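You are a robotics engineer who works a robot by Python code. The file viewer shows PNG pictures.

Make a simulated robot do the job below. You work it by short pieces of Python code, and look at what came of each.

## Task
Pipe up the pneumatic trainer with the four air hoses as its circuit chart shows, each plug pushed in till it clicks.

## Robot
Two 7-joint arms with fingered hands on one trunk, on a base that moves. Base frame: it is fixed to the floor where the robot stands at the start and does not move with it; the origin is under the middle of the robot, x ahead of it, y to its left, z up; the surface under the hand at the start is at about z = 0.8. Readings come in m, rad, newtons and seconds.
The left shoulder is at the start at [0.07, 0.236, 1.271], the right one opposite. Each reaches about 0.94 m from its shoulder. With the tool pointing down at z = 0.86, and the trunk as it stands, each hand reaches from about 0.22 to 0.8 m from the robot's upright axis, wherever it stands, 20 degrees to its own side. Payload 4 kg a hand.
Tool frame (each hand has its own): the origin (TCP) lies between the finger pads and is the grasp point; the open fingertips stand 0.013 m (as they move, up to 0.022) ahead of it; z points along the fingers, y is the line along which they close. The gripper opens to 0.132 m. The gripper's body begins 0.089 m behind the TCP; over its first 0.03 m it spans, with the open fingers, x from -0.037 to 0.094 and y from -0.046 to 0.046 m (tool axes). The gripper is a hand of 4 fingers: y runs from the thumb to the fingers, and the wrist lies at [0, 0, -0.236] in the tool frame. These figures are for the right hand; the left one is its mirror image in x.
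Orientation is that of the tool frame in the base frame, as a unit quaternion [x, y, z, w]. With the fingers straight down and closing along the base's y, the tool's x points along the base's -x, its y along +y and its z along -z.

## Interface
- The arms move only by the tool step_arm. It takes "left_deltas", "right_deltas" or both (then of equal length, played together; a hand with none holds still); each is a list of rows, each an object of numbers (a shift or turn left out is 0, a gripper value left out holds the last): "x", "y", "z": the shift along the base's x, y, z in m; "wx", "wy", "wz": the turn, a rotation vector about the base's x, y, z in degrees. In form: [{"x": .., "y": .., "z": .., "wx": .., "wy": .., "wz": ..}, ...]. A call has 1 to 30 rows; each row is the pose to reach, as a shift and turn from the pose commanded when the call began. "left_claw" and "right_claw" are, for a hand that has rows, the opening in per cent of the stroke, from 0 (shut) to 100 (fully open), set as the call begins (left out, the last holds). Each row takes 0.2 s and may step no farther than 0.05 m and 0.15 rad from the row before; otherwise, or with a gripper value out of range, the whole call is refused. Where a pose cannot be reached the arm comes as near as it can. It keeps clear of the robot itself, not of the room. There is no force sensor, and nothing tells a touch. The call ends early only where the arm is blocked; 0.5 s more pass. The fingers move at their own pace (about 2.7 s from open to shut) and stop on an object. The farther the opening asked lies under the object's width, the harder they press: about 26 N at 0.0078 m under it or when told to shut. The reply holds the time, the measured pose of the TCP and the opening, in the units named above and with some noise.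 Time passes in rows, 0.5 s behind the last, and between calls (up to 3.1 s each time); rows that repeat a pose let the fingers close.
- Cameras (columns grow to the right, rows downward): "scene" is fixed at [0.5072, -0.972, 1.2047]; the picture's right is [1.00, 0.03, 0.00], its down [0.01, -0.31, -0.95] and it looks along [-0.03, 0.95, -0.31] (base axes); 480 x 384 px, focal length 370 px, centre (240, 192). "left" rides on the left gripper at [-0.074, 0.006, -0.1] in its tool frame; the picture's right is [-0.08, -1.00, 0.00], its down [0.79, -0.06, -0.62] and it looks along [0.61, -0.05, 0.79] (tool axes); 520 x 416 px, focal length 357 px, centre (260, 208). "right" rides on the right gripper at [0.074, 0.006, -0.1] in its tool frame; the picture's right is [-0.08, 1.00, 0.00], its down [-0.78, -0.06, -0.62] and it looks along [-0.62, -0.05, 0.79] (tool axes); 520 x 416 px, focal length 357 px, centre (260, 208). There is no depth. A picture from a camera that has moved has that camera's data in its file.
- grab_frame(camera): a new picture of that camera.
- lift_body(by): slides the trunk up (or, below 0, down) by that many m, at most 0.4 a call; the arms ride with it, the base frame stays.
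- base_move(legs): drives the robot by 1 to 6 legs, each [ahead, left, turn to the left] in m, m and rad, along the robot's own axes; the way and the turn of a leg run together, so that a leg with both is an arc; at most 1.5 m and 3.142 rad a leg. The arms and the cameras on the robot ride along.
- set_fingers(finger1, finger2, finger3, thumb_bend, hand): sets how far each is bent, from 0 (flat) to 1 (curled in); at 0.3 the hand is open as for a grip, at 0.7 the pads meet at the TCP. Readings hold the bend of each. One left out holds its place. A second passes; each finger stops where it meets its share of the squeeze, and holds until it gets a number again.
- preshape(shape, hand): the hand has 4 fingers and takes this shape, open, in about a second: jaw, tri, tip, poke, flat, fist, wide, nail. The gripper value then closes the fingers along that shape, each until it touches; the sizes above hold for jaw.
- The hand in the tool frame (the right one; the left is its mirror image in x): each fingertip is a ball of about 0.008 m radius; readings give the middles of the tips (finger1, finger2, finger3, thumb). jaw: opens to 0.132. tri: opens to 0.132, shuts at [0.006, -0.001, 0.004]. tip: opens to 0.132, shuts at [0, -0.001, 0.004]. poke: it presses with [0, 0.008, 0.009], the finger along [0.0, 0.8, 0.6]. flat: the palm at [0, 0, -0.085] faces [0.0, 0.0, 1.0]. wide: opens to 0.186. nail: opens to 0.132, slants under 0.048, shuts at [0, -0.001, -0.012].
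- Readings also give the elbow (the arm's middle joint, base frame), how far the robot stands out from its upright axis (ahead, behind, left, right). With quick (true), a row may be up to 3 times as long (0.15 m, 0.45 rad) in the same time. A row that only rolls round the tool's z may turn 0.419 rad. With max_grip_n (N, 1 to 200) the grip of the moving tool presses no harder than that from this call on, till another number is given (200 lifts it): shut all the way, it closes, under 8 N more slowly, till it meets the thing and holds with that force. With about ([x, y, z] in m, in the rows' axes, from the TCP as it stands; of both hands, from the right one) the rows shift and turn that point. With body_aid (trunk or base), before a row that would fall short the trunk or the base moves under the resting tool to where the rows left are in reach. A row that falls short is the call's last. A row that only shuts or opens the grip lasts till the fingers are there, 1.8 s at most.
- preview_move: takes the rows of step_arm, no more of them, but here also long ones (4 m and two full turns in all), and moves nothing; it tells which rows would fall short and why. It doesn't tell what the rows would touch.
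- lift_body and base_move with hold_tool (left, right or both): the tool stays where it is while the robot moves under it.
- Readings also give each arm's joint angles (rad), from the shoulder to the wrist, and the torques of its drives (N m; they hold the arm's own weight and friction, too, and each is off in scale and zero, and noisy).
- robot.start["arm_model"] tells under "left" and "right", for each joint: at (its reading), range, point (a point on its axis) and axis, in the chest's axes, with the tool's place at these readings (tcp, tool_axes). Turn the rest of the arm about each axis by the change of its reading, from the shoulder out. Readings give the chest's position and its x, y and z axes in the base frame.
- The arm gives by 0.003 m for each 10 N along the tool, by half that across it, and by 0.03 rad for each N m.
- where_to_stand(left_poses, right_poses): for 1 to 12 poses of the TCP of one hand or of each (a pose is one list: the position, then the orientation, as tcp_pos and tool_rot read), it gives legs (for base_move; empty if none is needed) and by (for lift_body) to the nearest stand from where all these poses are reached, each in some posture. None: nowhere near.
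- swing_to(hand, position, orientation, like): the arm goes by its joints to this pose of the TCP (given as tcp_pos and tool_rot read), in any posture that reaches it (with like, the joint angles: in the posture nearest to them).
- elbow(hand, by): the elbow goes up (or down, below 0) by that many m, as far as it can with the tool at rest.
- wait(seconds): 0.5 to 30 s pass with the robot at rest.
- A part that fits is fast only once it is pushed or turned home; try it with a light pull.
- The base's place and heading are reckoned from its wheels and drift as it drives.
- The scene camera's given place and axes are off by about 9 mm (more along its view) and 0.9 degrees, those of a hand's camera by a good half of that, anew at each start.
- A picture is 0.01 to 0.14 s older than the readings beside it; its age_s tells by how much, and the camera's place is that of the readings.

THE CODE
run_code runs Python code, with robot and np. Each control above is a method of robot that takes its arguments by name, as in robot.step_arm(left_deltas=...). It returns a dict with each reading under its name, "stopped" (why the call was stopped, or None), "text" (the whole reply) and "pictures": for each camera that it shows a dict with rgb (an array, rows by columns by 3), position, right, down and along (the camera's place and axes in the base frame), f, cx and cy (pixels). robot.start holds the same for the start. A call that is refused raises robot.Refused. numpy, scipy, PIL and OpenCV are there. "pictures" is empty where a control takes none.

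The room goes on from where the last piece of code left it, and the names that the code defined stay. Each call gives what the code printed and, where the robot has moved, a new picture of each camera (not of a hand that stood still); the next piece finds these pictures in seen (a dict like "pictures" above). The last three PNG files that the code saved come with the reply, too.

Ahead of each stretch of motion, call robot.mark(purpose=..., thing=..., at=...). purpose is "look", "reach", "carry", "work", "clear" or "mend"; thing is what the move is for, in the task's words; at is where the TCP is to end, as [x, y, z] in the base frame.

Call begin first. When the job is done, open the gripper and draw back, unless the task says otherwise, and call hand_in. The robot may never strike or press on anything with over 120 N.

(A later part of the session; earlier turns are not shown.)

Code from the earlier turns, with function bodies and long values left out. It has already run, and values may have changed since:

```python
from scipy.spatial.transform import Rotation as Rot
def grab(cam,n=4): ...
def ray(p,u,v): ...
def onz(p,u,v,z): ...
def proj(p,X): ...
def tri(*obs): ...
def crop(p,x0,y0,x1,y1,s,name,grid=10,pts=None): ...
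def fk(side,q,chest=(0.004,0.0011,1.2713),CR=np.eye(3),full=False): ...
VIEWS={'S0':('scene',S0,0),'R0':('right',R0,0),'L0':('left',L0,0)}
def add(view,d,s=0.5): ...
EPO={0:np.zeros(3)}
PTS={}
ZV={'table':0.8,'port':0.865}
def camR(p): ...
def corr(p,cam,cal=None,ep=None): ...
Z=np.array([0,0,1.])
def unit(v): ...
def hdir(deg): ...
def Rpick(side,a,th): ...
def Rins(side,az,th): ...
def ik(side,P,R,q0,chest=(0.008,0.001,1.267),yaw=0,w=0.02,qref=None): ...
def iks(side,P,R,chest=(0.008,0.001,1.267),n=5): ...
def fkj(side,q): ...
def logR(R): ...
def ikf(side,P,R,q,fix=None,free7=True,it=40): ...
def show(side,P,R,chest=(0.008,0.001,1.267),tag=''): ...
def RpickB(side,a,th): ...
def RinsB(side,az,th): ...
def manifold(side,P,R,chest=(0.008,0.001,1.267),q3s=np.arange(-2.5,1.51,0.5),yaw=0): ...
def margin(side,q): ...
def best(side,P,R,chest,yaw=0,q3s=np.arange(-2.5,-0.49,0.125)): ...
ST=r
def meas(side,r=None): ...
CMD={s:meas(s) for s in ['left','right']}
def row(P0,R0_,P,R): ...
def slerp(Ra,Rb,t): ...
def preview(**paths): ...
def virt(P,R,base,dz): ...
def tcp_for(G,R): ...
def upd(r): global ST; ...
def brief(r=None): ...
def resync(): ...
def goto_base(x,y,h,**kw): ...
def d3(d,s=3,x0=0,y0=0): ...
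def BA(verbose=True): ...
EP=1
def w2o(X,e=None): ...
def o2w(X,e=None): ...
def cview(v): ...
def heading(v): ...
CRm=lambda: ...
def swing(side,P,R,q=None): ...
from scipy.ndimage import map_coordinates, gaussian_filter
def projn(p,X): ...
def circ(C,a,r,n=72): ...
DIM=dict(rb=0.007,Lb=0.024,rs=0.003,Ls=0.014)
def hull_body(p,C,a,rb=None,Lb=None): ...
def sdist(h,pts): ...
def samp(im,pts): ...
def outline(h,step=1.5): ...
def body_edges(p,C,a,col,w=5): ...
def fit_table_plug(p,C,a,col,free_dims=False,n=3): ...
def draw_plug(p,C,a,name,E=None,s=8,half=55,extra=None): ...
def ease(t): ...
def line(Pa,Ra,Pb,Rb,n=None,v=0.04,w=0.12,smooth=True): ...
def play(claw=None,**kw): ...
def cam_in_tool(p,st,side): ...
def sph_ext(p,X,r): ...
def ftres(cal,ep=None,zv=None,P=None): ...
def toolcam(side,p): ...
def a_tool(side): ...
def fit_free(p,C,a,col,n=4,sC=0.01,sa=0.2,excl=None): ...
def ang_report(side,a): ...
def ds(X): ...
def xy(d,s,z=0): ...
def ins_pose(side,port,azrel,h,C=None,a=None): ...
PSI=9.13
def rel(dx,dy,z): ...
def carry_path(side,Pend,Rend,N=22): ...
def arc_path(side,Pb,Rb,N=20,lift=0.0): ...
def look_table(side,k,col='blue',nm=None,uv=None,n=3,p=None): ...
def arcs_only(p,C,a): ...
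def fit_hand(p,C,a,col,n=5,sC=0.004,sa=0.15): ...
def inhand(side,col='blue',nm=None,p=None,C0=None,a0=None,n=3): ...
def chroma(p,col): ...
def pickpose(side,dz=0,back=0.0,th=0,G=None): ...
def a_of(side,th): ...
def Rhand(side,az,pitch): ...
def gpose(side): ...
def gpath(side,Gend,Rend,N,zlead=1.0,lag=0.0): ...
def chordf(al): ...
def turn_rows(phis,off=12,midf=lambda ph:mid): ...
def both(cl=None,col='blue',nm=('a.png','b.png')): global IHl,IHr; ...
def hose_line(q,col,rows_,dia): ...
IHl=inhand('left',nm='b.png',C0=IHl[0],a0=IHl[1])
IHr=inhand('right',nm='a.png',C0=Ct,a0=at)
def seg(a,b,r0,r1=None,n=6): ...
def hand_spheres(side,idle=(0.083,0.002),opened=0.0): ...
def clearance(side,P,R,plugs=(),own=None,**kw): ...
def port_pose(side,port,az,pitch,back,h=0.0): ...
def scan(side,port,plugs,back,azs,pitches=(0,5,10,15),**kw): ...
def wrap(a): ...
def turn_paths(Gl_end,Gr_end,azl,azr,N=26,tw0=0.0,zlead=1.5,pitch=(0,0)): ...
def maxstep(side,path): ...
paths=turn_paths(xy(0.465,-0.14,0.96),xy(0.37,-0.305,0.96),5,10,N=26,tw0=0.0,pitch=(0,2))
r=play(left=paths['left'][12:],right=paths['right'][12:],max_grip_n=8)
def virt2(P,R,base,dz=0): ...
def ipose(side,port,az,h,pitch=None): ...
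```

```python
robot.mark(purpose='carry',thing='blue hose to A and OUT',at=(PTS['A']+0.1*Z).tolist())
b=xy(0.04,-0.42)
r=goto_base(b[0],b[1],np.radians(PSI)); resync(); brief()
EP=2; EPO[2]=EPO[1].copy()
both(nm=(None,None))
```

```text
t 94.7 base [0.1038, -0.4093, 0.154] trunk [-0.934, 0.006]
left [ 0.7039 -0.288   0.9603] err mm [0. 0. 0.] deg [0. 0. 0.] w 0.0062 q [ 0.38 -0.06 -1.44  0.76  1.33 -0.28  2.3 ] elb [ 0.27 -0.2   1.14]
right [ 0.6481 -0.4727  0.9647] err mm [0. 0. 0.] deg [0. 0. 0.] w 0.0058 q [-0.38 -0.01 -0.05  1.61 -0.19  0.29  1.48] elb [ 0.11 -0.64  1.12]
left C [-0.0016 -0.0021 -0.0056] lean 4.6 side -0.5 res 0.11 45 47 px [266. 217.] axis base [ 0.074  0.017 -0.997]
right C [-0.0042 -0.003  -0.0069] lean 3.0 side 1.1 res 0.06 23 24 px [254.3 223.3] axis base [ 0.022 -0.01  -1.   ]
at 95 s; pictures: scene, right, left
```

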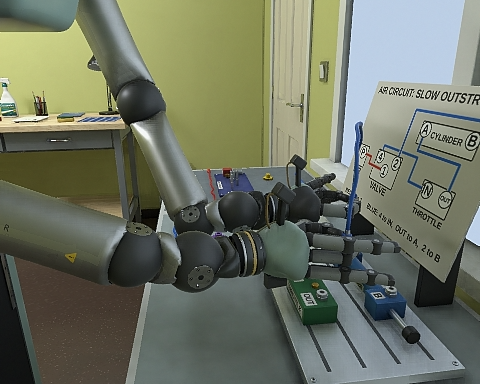

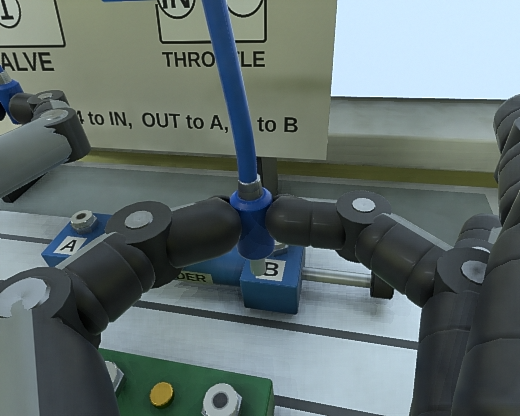

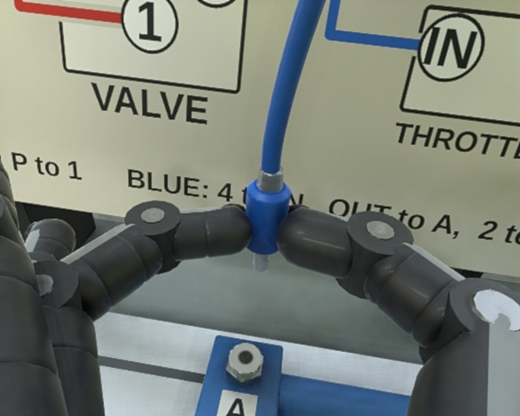

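```python
def hole_uv(p,uv,rad,dbg=False):
    g=p['rgb'].astype(float).mean(2); u,v=uv
    for it in range(4):
        y0,y1,x0,x1=int(v-2*rad),int(v+2*rad)+2,int(u-2*rad),int(u+2*rad)+2
        yy,xx=np.mgrid[max(y0,0):min(y1,g.shape[0]),max(x0,0):min(x1,g.shape[1])]; gg=g[yy,xx]; rr=np.hypot(xx+0.5-u,yy+0.5-v)
        lo=np.percentile(gg[rr<0.7*rad],20); hi=np.percentile(gg[(rr>1.15*rad)&(rr<1.5*rad)],40)
        w=np.clip((hi-0.2*(hi-lo)-gg)/(0.6*(hi-lo)),0,1)*(rr<1.35*rad)
        u,v=(w*(xx+0.5)).sum()/w.sum(),(w*(yy+0.5)).sum()/w.sum()
    return u,v,w.sum()
R10=grab('right',3);L10=grab('left',3); VIEWS['R10']=('right',R10,2);VIEWS['L10']=('left',L10,2)
hA=hole_uv(L10,(244.5,356),6.5);hO=hole_uv(R10,(220,400),8);hA2=hole_uv(R10,(81,217),4.5);print(hA,hO,hA2)
for v,k in [('L10','A'),('R10','OUT'),('R10','A'),('R10','chartLR'),('L10','ch1')]: print(v,k,proj(cview(v),PTS[k]))
im1=crop(L10,200,230,300,400,6,None,pts=[hA]);im2=crop(R10,170,230,300,416,6,None,pts=[hO]);im3=crop(R10,0,60,120,270,5,None,pts=[hA2])
im1.save('a.png');im2.save('b.png');im3.save('c.png')
```

```text
(np.float64(245.65162033460226), np.float64(357.4553905800053), np.float64(149.80850168350167)) (np.float64(220.19767037833557), np.float64(400.5303059078446), np.float64(194.64755303507664)) (np.float64(81.10728550886724), np.float64(216.21936411567341), np.float64(42.29054054054054))
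L10 A [244.8694 358.2794]
R10 OUT [221.0609 395.45  ]
R10 A [ 82.772  215.2377]
R10 chartLR [326.2989 158.5807]
L10 ch1 [147.9819  24.0844]
at 95 s; pictures: a.png, b.png, c.png
```

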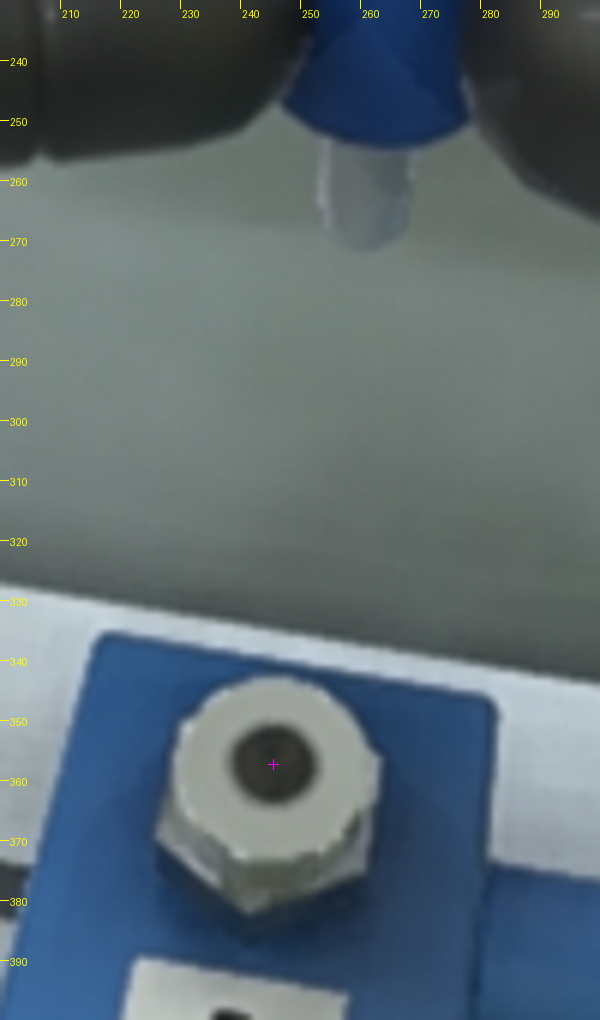

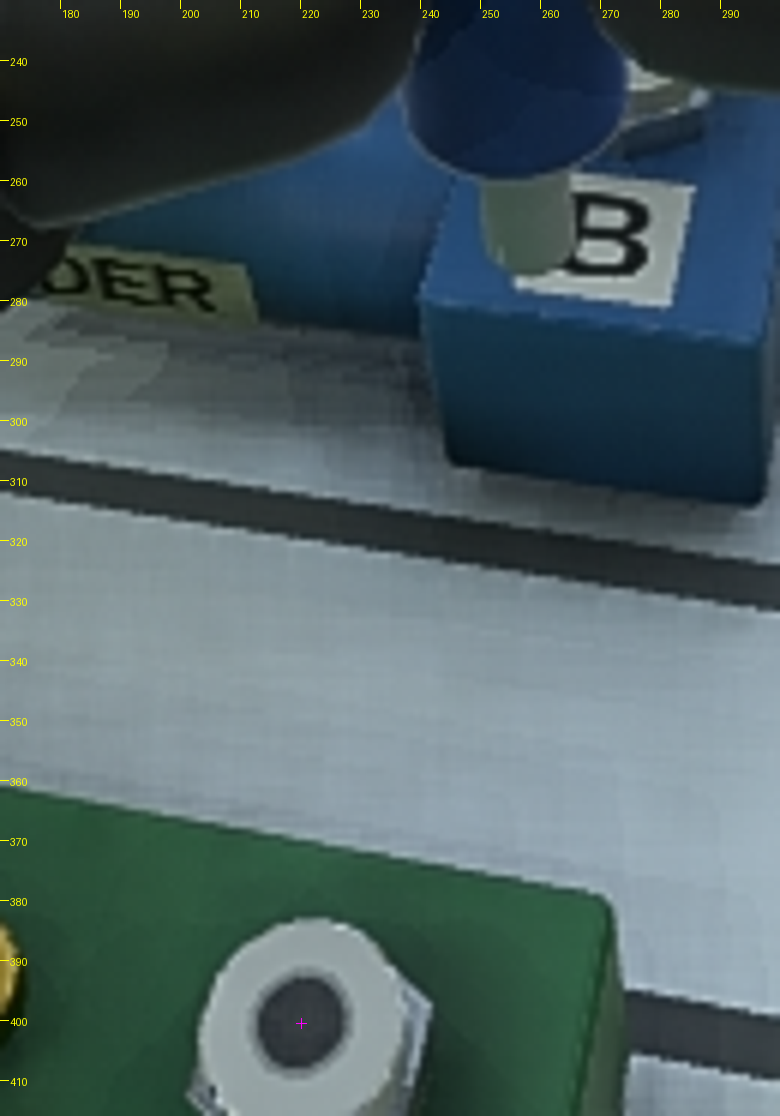

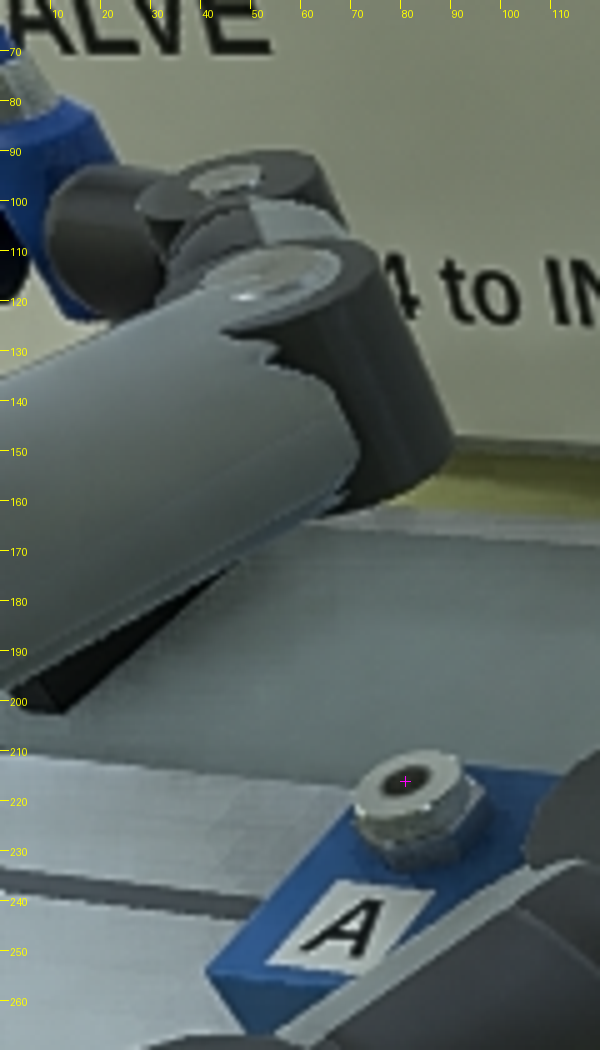

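```python
add('L10',{'A':hA[:2]},0.3); add('R10',{'OUT':hO[:2],'A':hA2[:2]},0.3); add('R10',{'chartLR':(326.7,159)},1.0); add('L10',{'ch1':(150,24)},1.0)
s=BA(); print(PTS['A'],PTS['OUT'])
IHl=(np.array([-0.0008,-0.0019,-0.0045]),a_of('left',0.3),IHl[2]); IHr=(np.array([-0.0047,-0.0032,-0.0063]),a_of('right',1.7),IHr[2])
r=upd(robot.lift_body(by=-0.12,hold_tool='both')); brief(); resync()
pl=line(*CMD['left'],*ipose('left','A',7,0.007,pitch=1),n=8); pr=line(*CMD['right'],*ipose('right','OUT',10,0.015),n=8)
print(pl[-1][0]-CMD['left'][0],pr[-1][0]-CMD['right'][0])
x=preview(left=pl,right=pr); print(x['text'].split('\n')[0])
if 'every row' in x['text']:
    r=play(left=pl,right=pr); brief(); both(nm=(None,None))
    crop(IHl[2],200,165,330,330,7,'a.png');crop(IHr[2],190,170,320,340,7,'b.png')
```

```text
rms 0.35 z {'table': (0.8012, 0.0008), 'port': (0.8609, 0.0008)}
scene [-0.008  -0.0025  0.0096 -0.0038  0.0029 -0.0016] sd [0.0019 0.0023 0.0028 0.0024 0.002  0.0026]
left [ 0.0043 -0.0011 -0.0023  0.0002 -0.0036  0.0024] sd [0.0021 0.0021 0.0018 0.0005 0.0004 0.0006]
right [-0.003   0.0131  0.002  -0.0022 -0.0014  0.0011] sd [0.0019 0.0017 0.0017 0.0005 0.0004 0.0007]
{0: array([0., 0., 0.]), 1: array([ 0.    , -0.0008,  0.0018]), 2: array([-0.    , -0.0016,  0.0042])}
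[ 0.7076 -0.2853  0.8611] [ 0.6181 -0.4549  0.861 ]
t 97.2 base [0.1037, -0.4092, 0.154] trunk [-0.814, 0.126]
left [ 0.7034 -0.2876  0.9608] err mm [-0.5  0.4  0.5] deg [-0.08 -0.01  0.08] w 0.0065 q [ 0.46  0.13 -1.48  1.38  1.46 -0.47  1.87] elb [ 0.29 -0.12  1.03]
right [ 0.6489 -0.4724  0.9657] err mm [0.8 0.3 1. ] deg [-0.1   0.07 -0.06] w 0.0058 q [-0.46 -0.02 -0.05  2.02 -0.19 -0.03  1.53] elb [ 0.08 -0.64  1.01]
[ 0.0072  0.0042 -0.0682] [-0.0256  0.0156 -0.0599]
every row is in reach
t 99.2 base [0.1037, -0.4092, 0.154] trunk [-0.814, 0.126]
left [ 0.7124 -0.2831  0.8916] err mm [ 1.8  0.3 -1. ] deg [-0.15 -0.28 -0.12] w 0.006 q [ 0.3   0.04 -1.21  1.15  1.23 -0.18  2.  ] elb [ 0.25 -0.16  1.  ]
right [ 0.6232 -0.4573  0.9057] err mm [-0.1 -0.5 -0.1] deg [-0.01 -0.22  0.17] w 0.0058 q [-0.5  -0.08 -0.09  1.85 -0.13  0.17  1.43] elb [ 0.06 -0.62  1.02]
left C [-0.0012 -0.0024 -0.005 ] lean 1.9 side -0.4 res 0.11 31 33 px [266.8 216.5] axis base [ 0.016 -0.003 -1.   ]
right C [-0.0043 -0.0034 -0.0069] lean 4.1 side -1.4 res 0.11 19 19 px [253.1 223.8] axis base [ 0.033  0.037 -0.999]
at 99 s; pictures: scene, right, left, a.png, b.png
```

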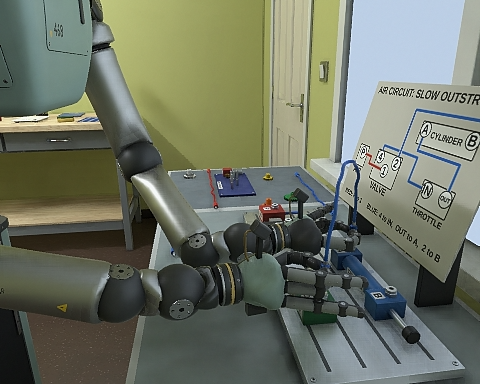

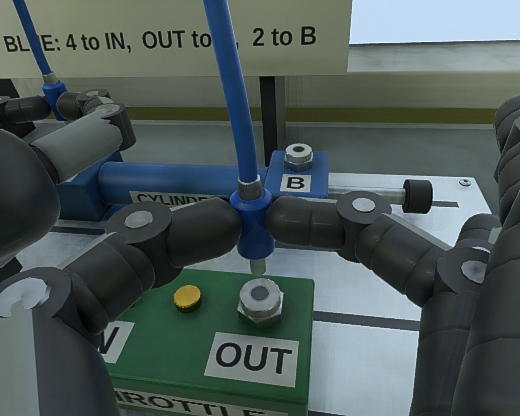

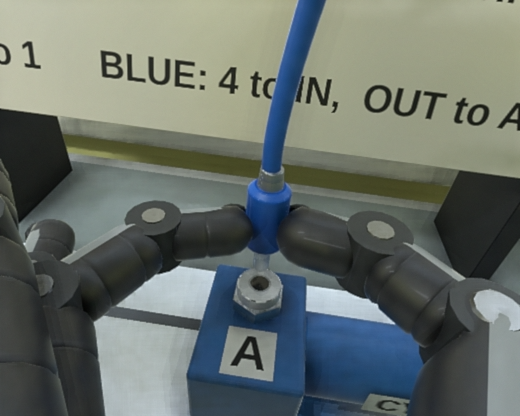

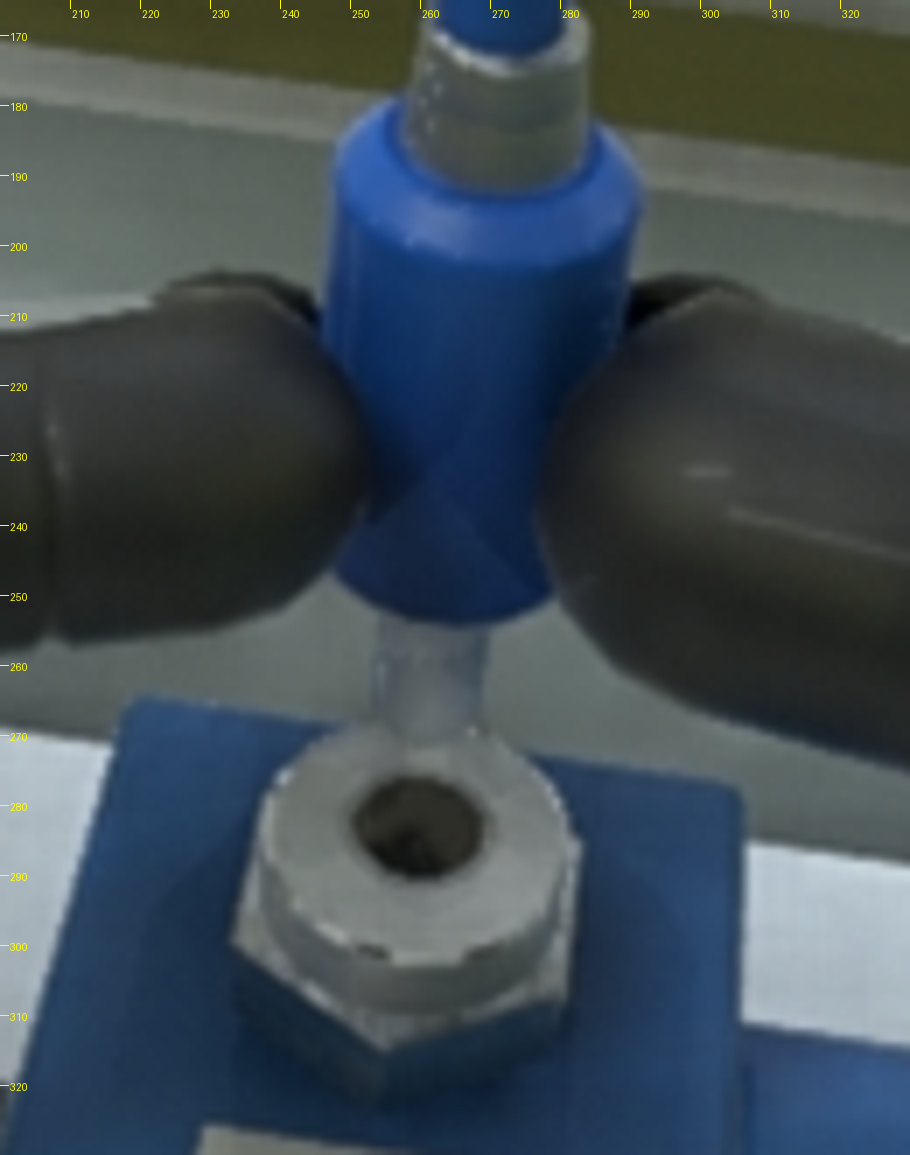

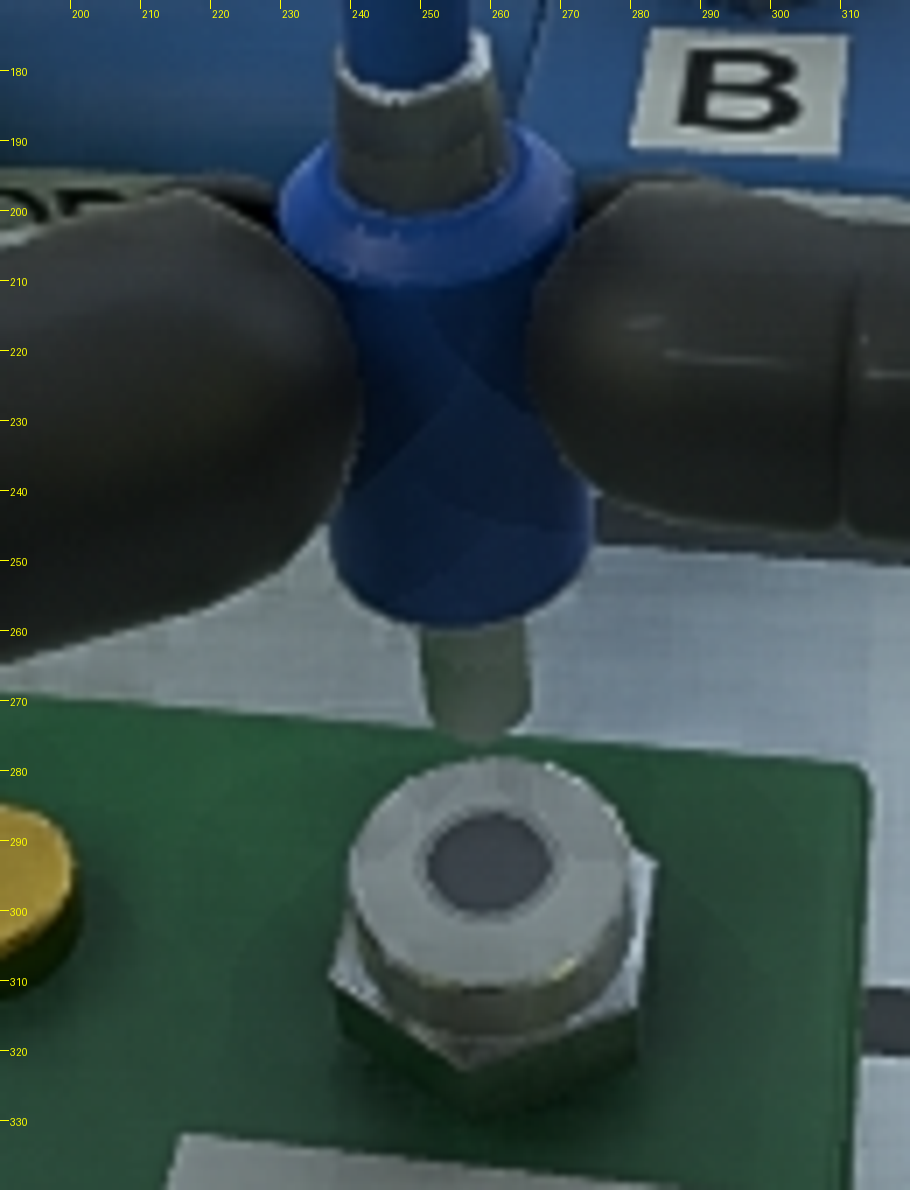

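```python
def ring_fit(p,uv,rad):
    # outer rim of the port's top face, from the left and right edges
    g=p['rgb'].astype(float); out=[]
    for sg in [-1,1]:
        t=np.arange(0.75*rad,1.25*rad,0.1); pts=np.c_[uv[0]+sg*t,uv[1]+sg*t*0]
        pr=np.stack([samp(g[...,c],pts) for c in range(3)],1); gr=np.linalg.norm(np.gradient(gaussian_filter(pr,(5,0)),axis=0),axis=1); out.append(t[gr.argmax()])
    return out
def tip_of(side,C,a,uv_bottom):
    q=toolcam(side,IHl[2] if side=='left' else IHr[2]); T=C+a*(DIM['Lb']/2+DIM['Ls'])
    for it in range(3):
        e=projn(q,circ(T,a,0.00225)); d=np.array([uv_bottom[0]-proj(q,T)[0],uv_bottom[1]-e[:,1].max()]); z=(T-q['position'])@q['along']
        T=T+(q['right']*d[0]+q['down']*d[1])*z/q['f']
    return T
for v,k,w in [('L10','A',33),('R10','OUT',34.5)]:
    q=cview(v); print(v,'ring dia',w*((PTS[k]-q['position'])@q['along'])/q['f'])
for side,port,IH_,uv,rad,w,tb in [('left','A',IHl,(259.7,283),9,43.3,(261,271.3)),('right','OUT',IHr,(259.7,293.2),9,40,(258.3,276.3))]:
    p=IH_[2]; h=hole_uv(p,uv,rad); q=toolcam(side,p); P,R=CMD[side]
    o,d=ray(q,*h[:2]); t=(ZV['port']-(P+R@o)[2])/(R@d)[2]; H=o+d*t; dep=(H-q['position'])@q['along']
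    C0,a0={'left':(np.array([-0.001,-0.0023,-0.0047]),a_of('left',0.3)),'right':(np.array([-0.0047,-0.0033,-0.0063]),a_of('right',1.7))}[side]
    T=tip_of(side,C0,a0,tb)
    print(side,h,'ring',ring_fit(p,h,w/2),'dia',w*dep/q['f'],'hole tool',H,'tip tool',T,'model tip',C0+a0*0.02535,'hole-tip base',R@(H-T),'BA port - cam port',w2o(PTS[port])-(P+R@H))
```

```text
L10 ring dia 0.01716526784698187
R10 ring dia 0.01675726319896015
left (np.float64(259.7775102040328), np.float64(283.26611674777644), np.float64(212.4838545639461)) ring [np.float64(22.937500000000092), np.float64(21.537500000000072)] dia 0.016710589708363012 hole tool [ 0.0317 -0.0026 -0.0055] tip tool [ 0.0239 -0.0025 -0.0042] model tip [ 0.0243 -0.0023 -0.0046] hole-tip base [-0.0013 -0.0005 -0.0079] BA port - cam port [0.001  0.001  0.0002]
right (np.float64(259.7660829509292), np.float64(293.33663871160576), np.float64(209.49171270718233)) ring [np.float64(19.899999999999984), np.float64(23.999999999999968)] dia 0.016652418953648 hole tool [-0.045  -0.004  -0.0042] tip tool [-0.0301 -0.0035 -0.0056] model tip [-0.03   -0.0033 -0.0055] hole-tip base [ 0.0007  0.0008 -0.015 ] BA port - cam port [-0.0006 -0.0011  0.    ]
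at 99 s; pictures: none, as the robot has not moved
```

```python
P,R=CMD['left']; dxy=np.array([-0.0012,-0.0005,0])
pl=[(P+dxy+Z*z,R) for z in [-0.003,-0.006,-0.008,-0.010,-0.012]]
robot.mark(purpose='work',thing='blue hose plug into port A',at=(P+dxy-0.0225*Z).tolist())
tq0=np.array(ST['left_joint torques'])
r=play(left=pl); brief(); print(tq0,r['left_joint torques'])
pa=grab('left',2); crop(pa,200,165,330,330,7,'a.png')
```

```text
t 100.4 base [0.1037, -0.4092, 0.154] trunk [-0.814, 0.126]
left [ 0.709  -0.283   0.8809] err mm [-0.4  0.9  0.3] deg [-0.12 -0.53 -0.11] w 0.006 q [ 0.29  0.03 -1.21  1.1   1.22 -0.16  2.03] elb [ 0.25 -0.17  1.  ]
right [ 0.6231 -0.4574  0.9059] err mm [-0.2 -0.6  0.1] deg [-0.02 -0.14 -0.  ] w 0.0058 q [-0.5  -0.08 -0.09  1.85 -0.13  0.17  1.43] elb [ 0.06 -0.62  1.02]
[18.09 -6.35  1.89  9.7   0.65  1.19 -0.13] [14.11, -6.77, 1.72, 7.49, 0.23, 0.62, -0.09]
at 100 s; pictures: scene, left, a.png
```

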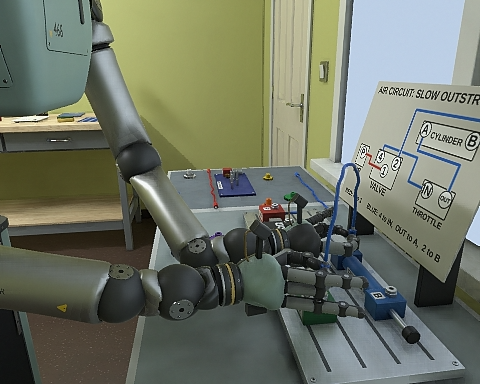

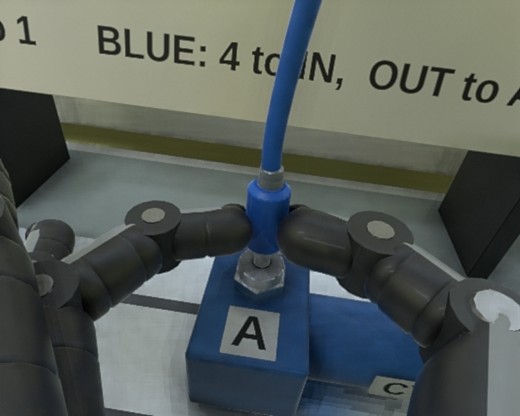

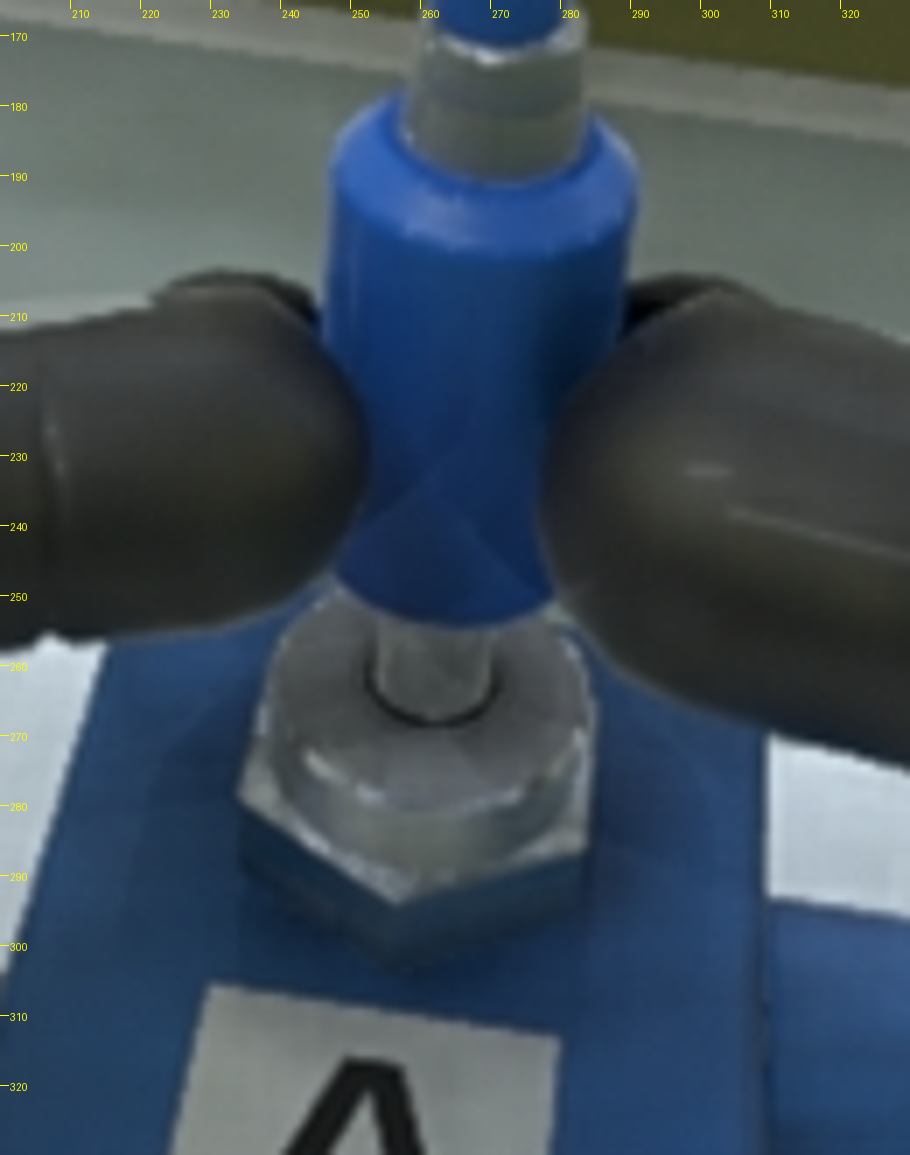

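```python
def force(side,tq0,r=None):
    r=ST if r is None else r; q=np.array(r[side+'_joint angles']); J=fkj(side,q)[2][:3]; d=np.array(r[side+'_joint torques'])-tq0
    w=np.array([0.5,0.5,0.7,0.8,5,5,5.]); CR=np.array(r['chest axes']).T
    Jz=(CR@J)[2]; return round(float(-(Jz*w)@(d*w)/((Jz*w)@(Jz*w))),1)
print(force('left',tq0))
P,R=CMD['left']
r=play(left=[(P-Z*z,R) for z in [0,0.0015,0.003,0.0045,0.006]],max_grip_n=14); brief(); print(r['left_joint torques'],force('left',tq0))
pa=grab('left',2); crop(pa,200,165,330,330,7,'a.png')
```

```text
3.1
t 101.6 base [0.1037, -0.4092, 0.154] trunk [-0.814, 0.126]
left [ 0.7107 -0.2846  0.8777] err mm [ 1.3 -0.7  3.1] deg [ 0.07 -0.09 -0.04] w 0.0059 q [ 0.29  0.02 -1.2   1.08  1.22 -0.16  2.03] elb [ 0.25 -0.17  1.  ]
right [ 0.623  -0.4574  0.9059] err mm [-0.3 -0.6  0.1] deg [-0.02 -0.14 -0.  ] w 0.0058 q [-0.5  -0.08 -0.09  1.85 -0.13  0.17  1.43] elb [ 0.07 -0.62  1.02]
[8.59, -5.02, 1.53, 4.45, -0.07, -0.87, 0.17] 9.0
at 102 s; pictures: scene, left, a.png
```

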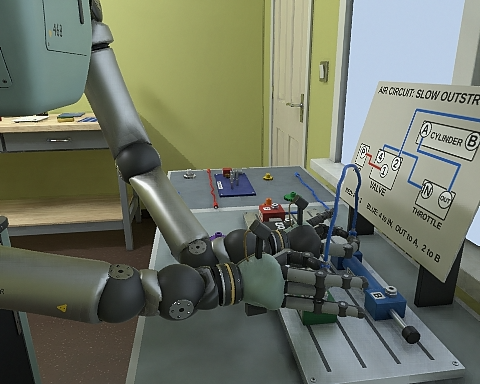

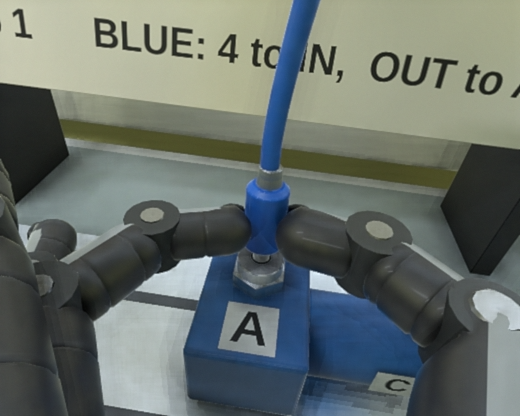

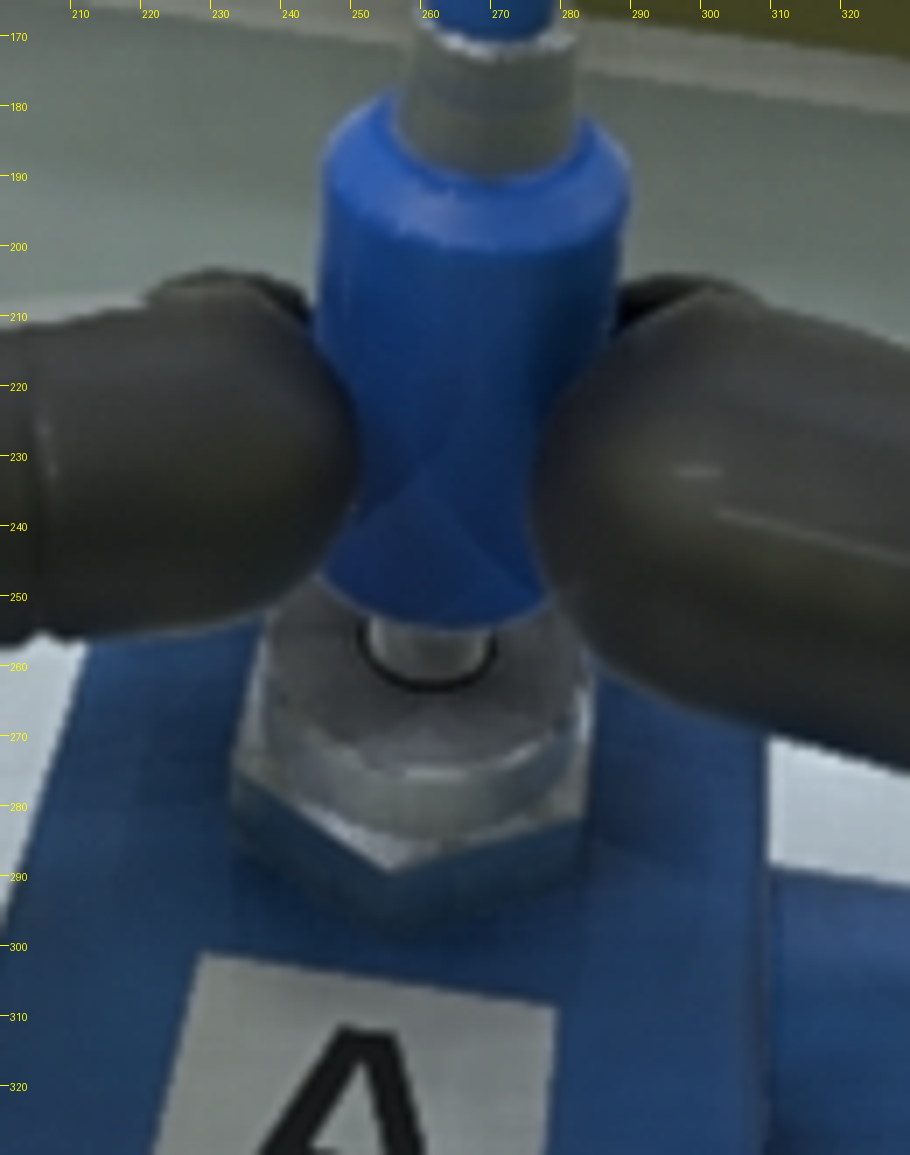

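```python
P,R=CMD['left']
r=play(left=[(P-Z*z,R) for z in [0.0017,0.0035,0.0052,0.007]],max_grip_n=18); brief(); print(r['left_joint torques'],force('left',tq0))
pa=grab('left',2); crop(pa,200,165,330,330,7,'a.png')
```

```text
t 102.7 base [0.1037, -0.4092, 0.154] trunk [-0.814, 0.126]
left [ 0.711  -0.2849  0.8743] err mm [ 1.6 -1.   6.7] deg [ 0.   -0.18  0.05] w 0.0051 q [ 0.29  0.   -1.19  1.05  1.22 -0.14  2.05] elb [ 0.25 -0.18  1.  ]
right [ 0.6227 -0.4578  0.906 ] err mm [-0.6 -1.   0.2] deg [ 0.  -0.3 -0. ] w 0.0058 q [-0.5  -0.08 -0.09  1.85 -0.13  0.17  1.43] elb [ 0.07 -0.62  1.02]
[4.92, -3.95, 1.34, 2.11, -0.53, -1.82, 0.08] 13.3
at 103 s; pictures: scene, left, a.png
```

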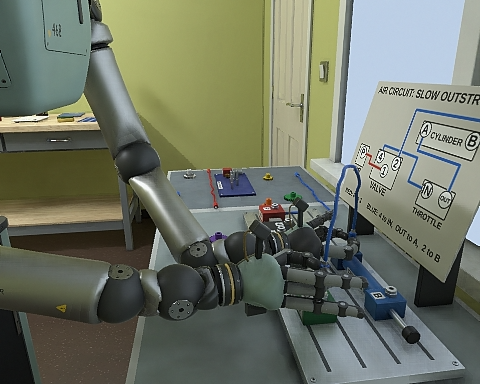

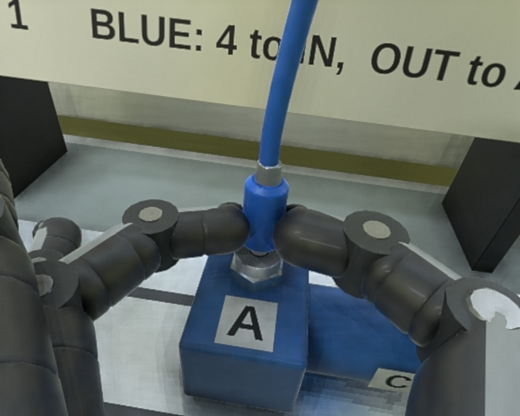

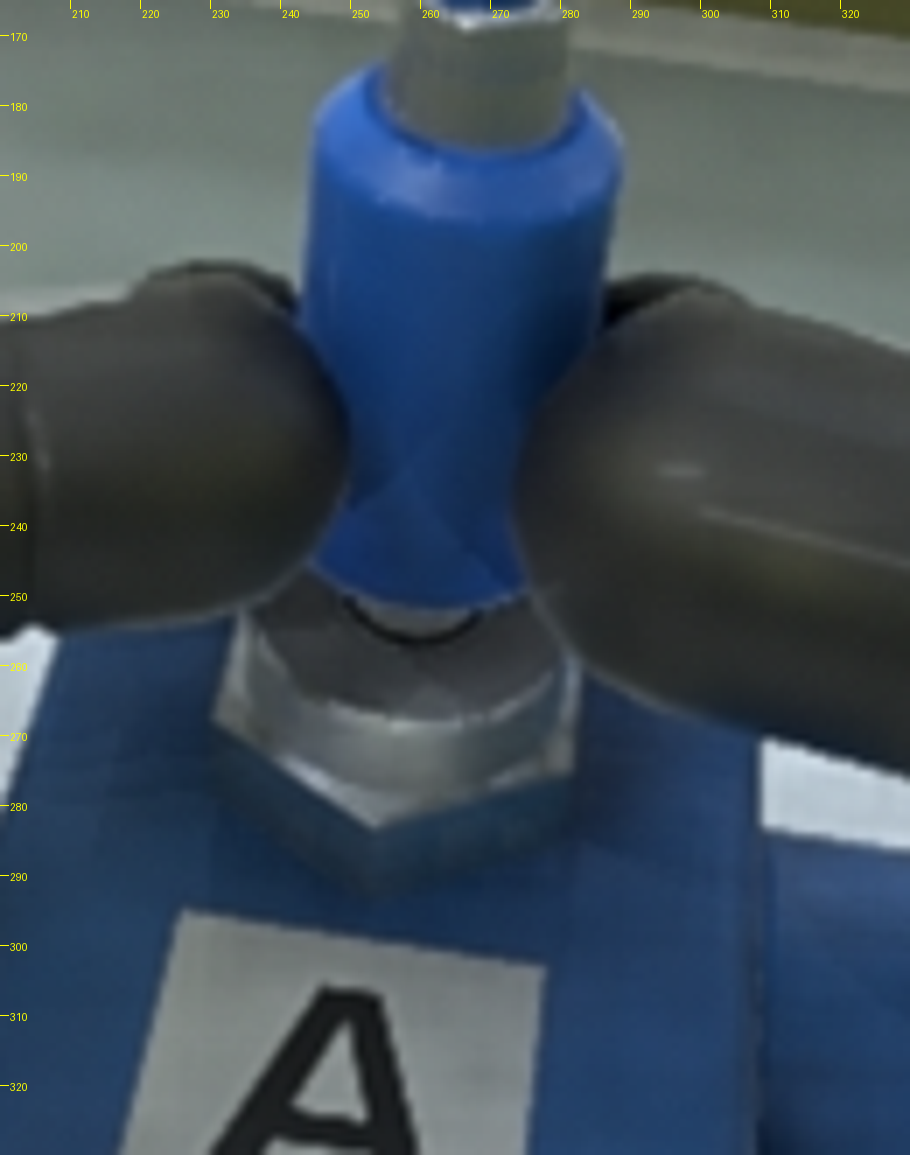

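```python
P,R=CMD['left']; dl=R[:,1]*0.0012
r=play(left=[(P+dl-Z*z,R) for z in [0,0.0017,0.0035,0.0052,0.007]],max_grip_n=26); brief(); print(r['left_joint torques'],force('left',tq0),r['left_fingertips'])
pa=grab('left',2); crop(pa,200,165,330,330,7,'a.png')
```

```text
t 103.9 base [0.1037, -0.4092, 0.154] trunk [-0.814, 0.126]
left [ 0.7111 -0.2852  0.8699] err mm [ 2.1 -2.4  9.3] deg [-0.33 -0.72  0.14] w 0.0046 q [ 0.29 -0.01 -1.18  1.01  1.21 -0.12  2.08] elb [ 0.25 -0.18  1.01]
right [ 0.6226 -0.4576  0.9054] err mm [-0.7 -0.8 -0.4] deg [ 0.  -0.3 -0. ] w 0.0058 q [-0.5  -0.08 -0.09  1.85 -0.13  0.17  1.43] elb [ 0.07 -0.62  1.02]
[3.81, -2.48, 1.77, 0.29, -0.63, -2.66, -0.08] 16.2 [[-0.023, 0.0896, -0.0011], [-0.0002, 0.0108, -0.0105], [0.0221, 0.0749, 0.0043], [0.0006, -0.0133, -0.0117]]
at 104 s; pictures: scene, left, a.png
```

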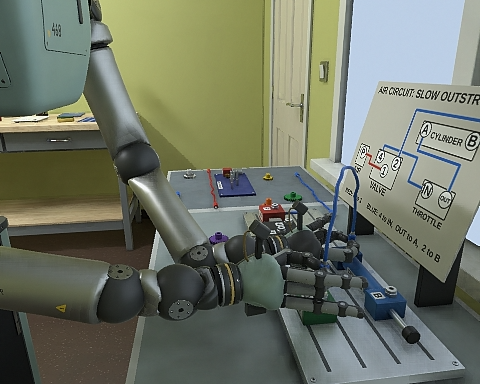

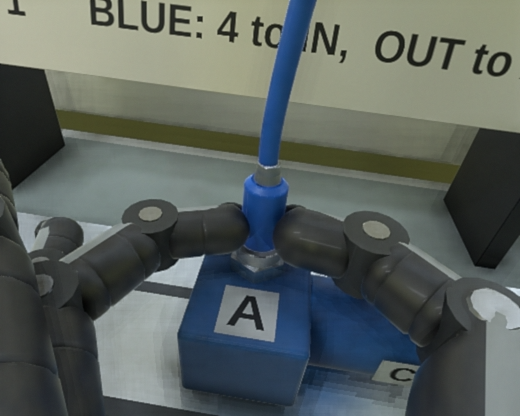

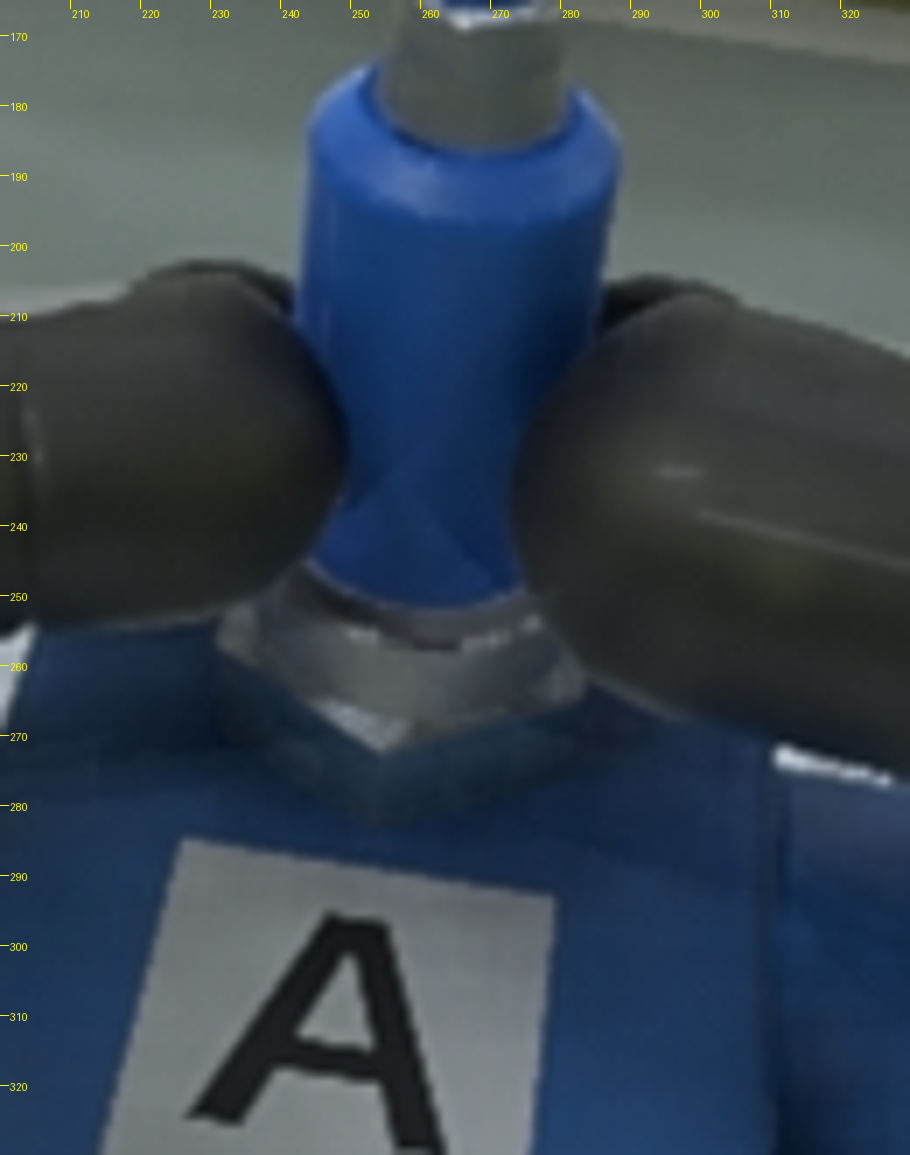

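```python
P,R=CMD['left']
r=play(left=[(P-Z*z,R) for z in [0.002,0.004]]); brief(); print(r['left_joint torques'],force('left',tq0),r['left_fingertips'])
pb=grab('left',2); crop(pb,200,165,330,330,7,'a.png')
```

```text
t 104.6 base [0.1037, -0.4092, 0.154] trunk [-0.814, 0.126]
left [ 0.7125 -0.2845  0.8662] err mm [ 3.5 -1.7  9.6] deg [-0.22 -0.95  0.04] w 0.0045 q [ 0.29 -0.02 -1.18  0.99  1.21 -0.1   2.09] elb [ 0.25 -0.18  1.01]
right [ 0.6224 -0.4575  0.9055] err mm [-0.9 -0.7 -0.3] deg [-0.07 -0.32  0.08] w 0.0058 q [-0.5  -0.08 -0.09  1.85 -0.13  0.17  1.43] elb [ 0.07 -0.62  1.02]
[0.54, -1.75, 1.43, -1.28, -1.42, -3.58, -0.06] 20.8 [[-0.023, 0.0896, -0.0011], [-0.0002, 0.0108, -0.0105], [0.0221, 0.0749, 0.0043], [0.0006, -0.0133, -0.0117]]
at 105 s; pictures: scene, left, a.png
```

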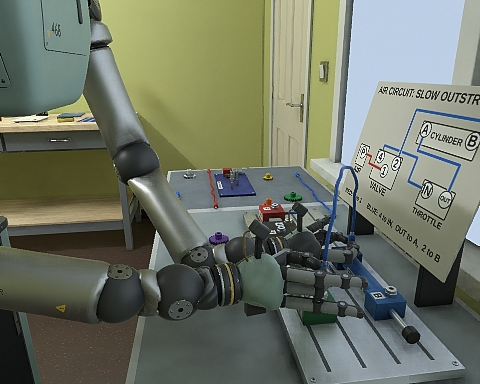

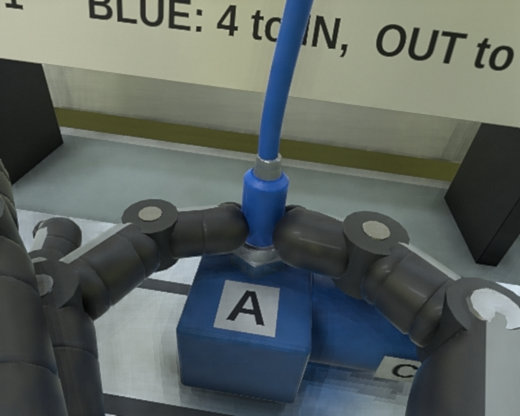

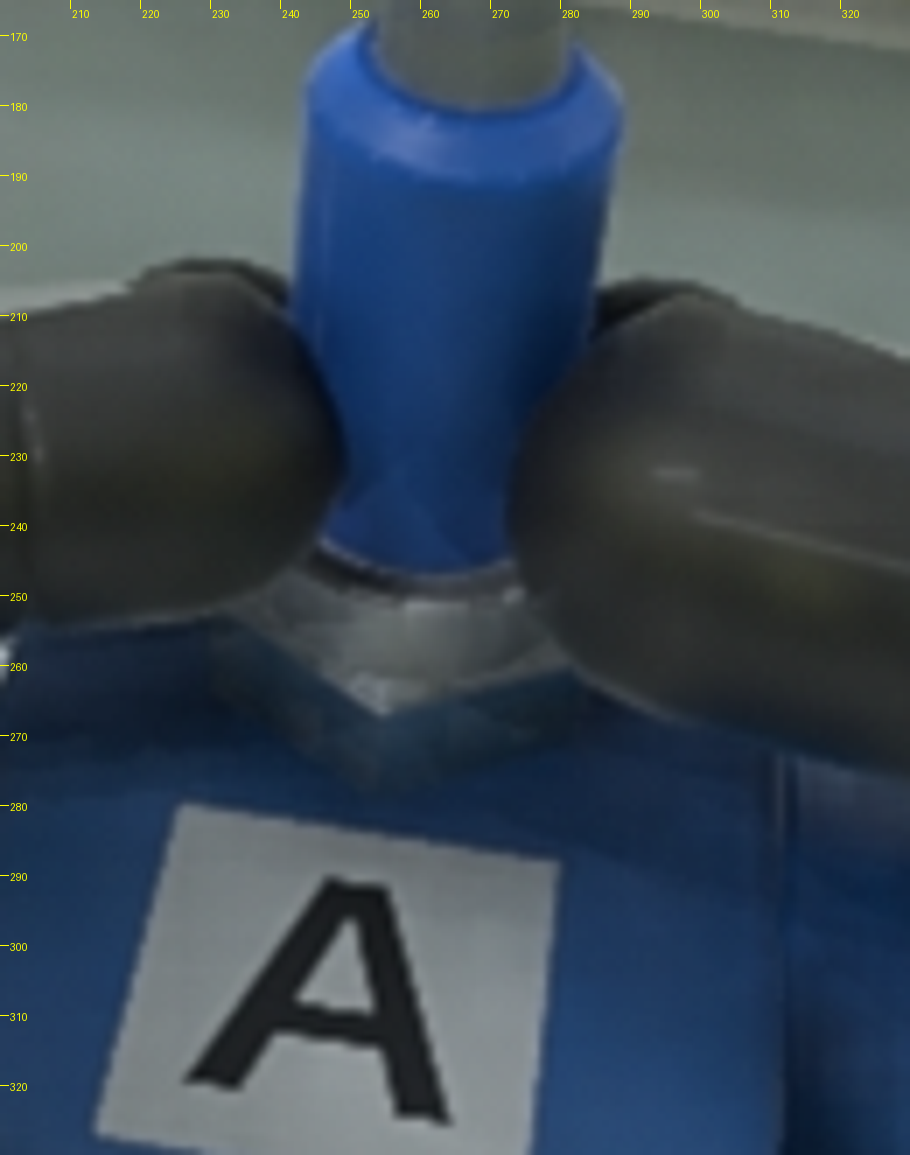

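```python
P,R=CMD['left']; dl=np.array([0.0015,-0.0008,0])
r=play(left=[(P+dl*z/0.0135+Z*z,R) for z in [0.005,0.010,0.0135]]); brief(); print(r['left_joint torques'],force('left',tq0),r['left_fingertips'])
pc=grab('left',2); crop(pc,200,165,330,330,7,'a.png')
```

```text
t 105.3 base [0.1037, -0.4092, 0.154] trunk [-0.814, 0.126]
left [ 0.7126 -0.2846  0.8663] err mm [ 2.1 -1.  -3.8] deg [-0.2  -0.46  0.12] w 0.0046 q [ 0.28 -0.01 -1.18  1.02  1.21 -0.12  2.07] elb [ 0.25 -0.18  1.  ]
right [ 0.623  -0.4563  0.9058] err mm [-0.3  0.5 -0. ] deg [-0.02 -0.14  0.16] w 0.0058 q [-0.5  -0.08 -0.09  1.85 -0.13  0.17  1.43] elb [ 0.07 -0.62  1.02]
[19.84, -5.56, 2.5, 9.93, 1.84, 1.62, -0.4] -3.9 [[-0.023, 0.0896, -0.0011], [-0.0005, 0.0123, -0.0101], [0.0221, 0.0749, 0.0043], [0.0006, -0.0133, -0.0117]]
at 105 s; pictures: scene, left, a.png
```

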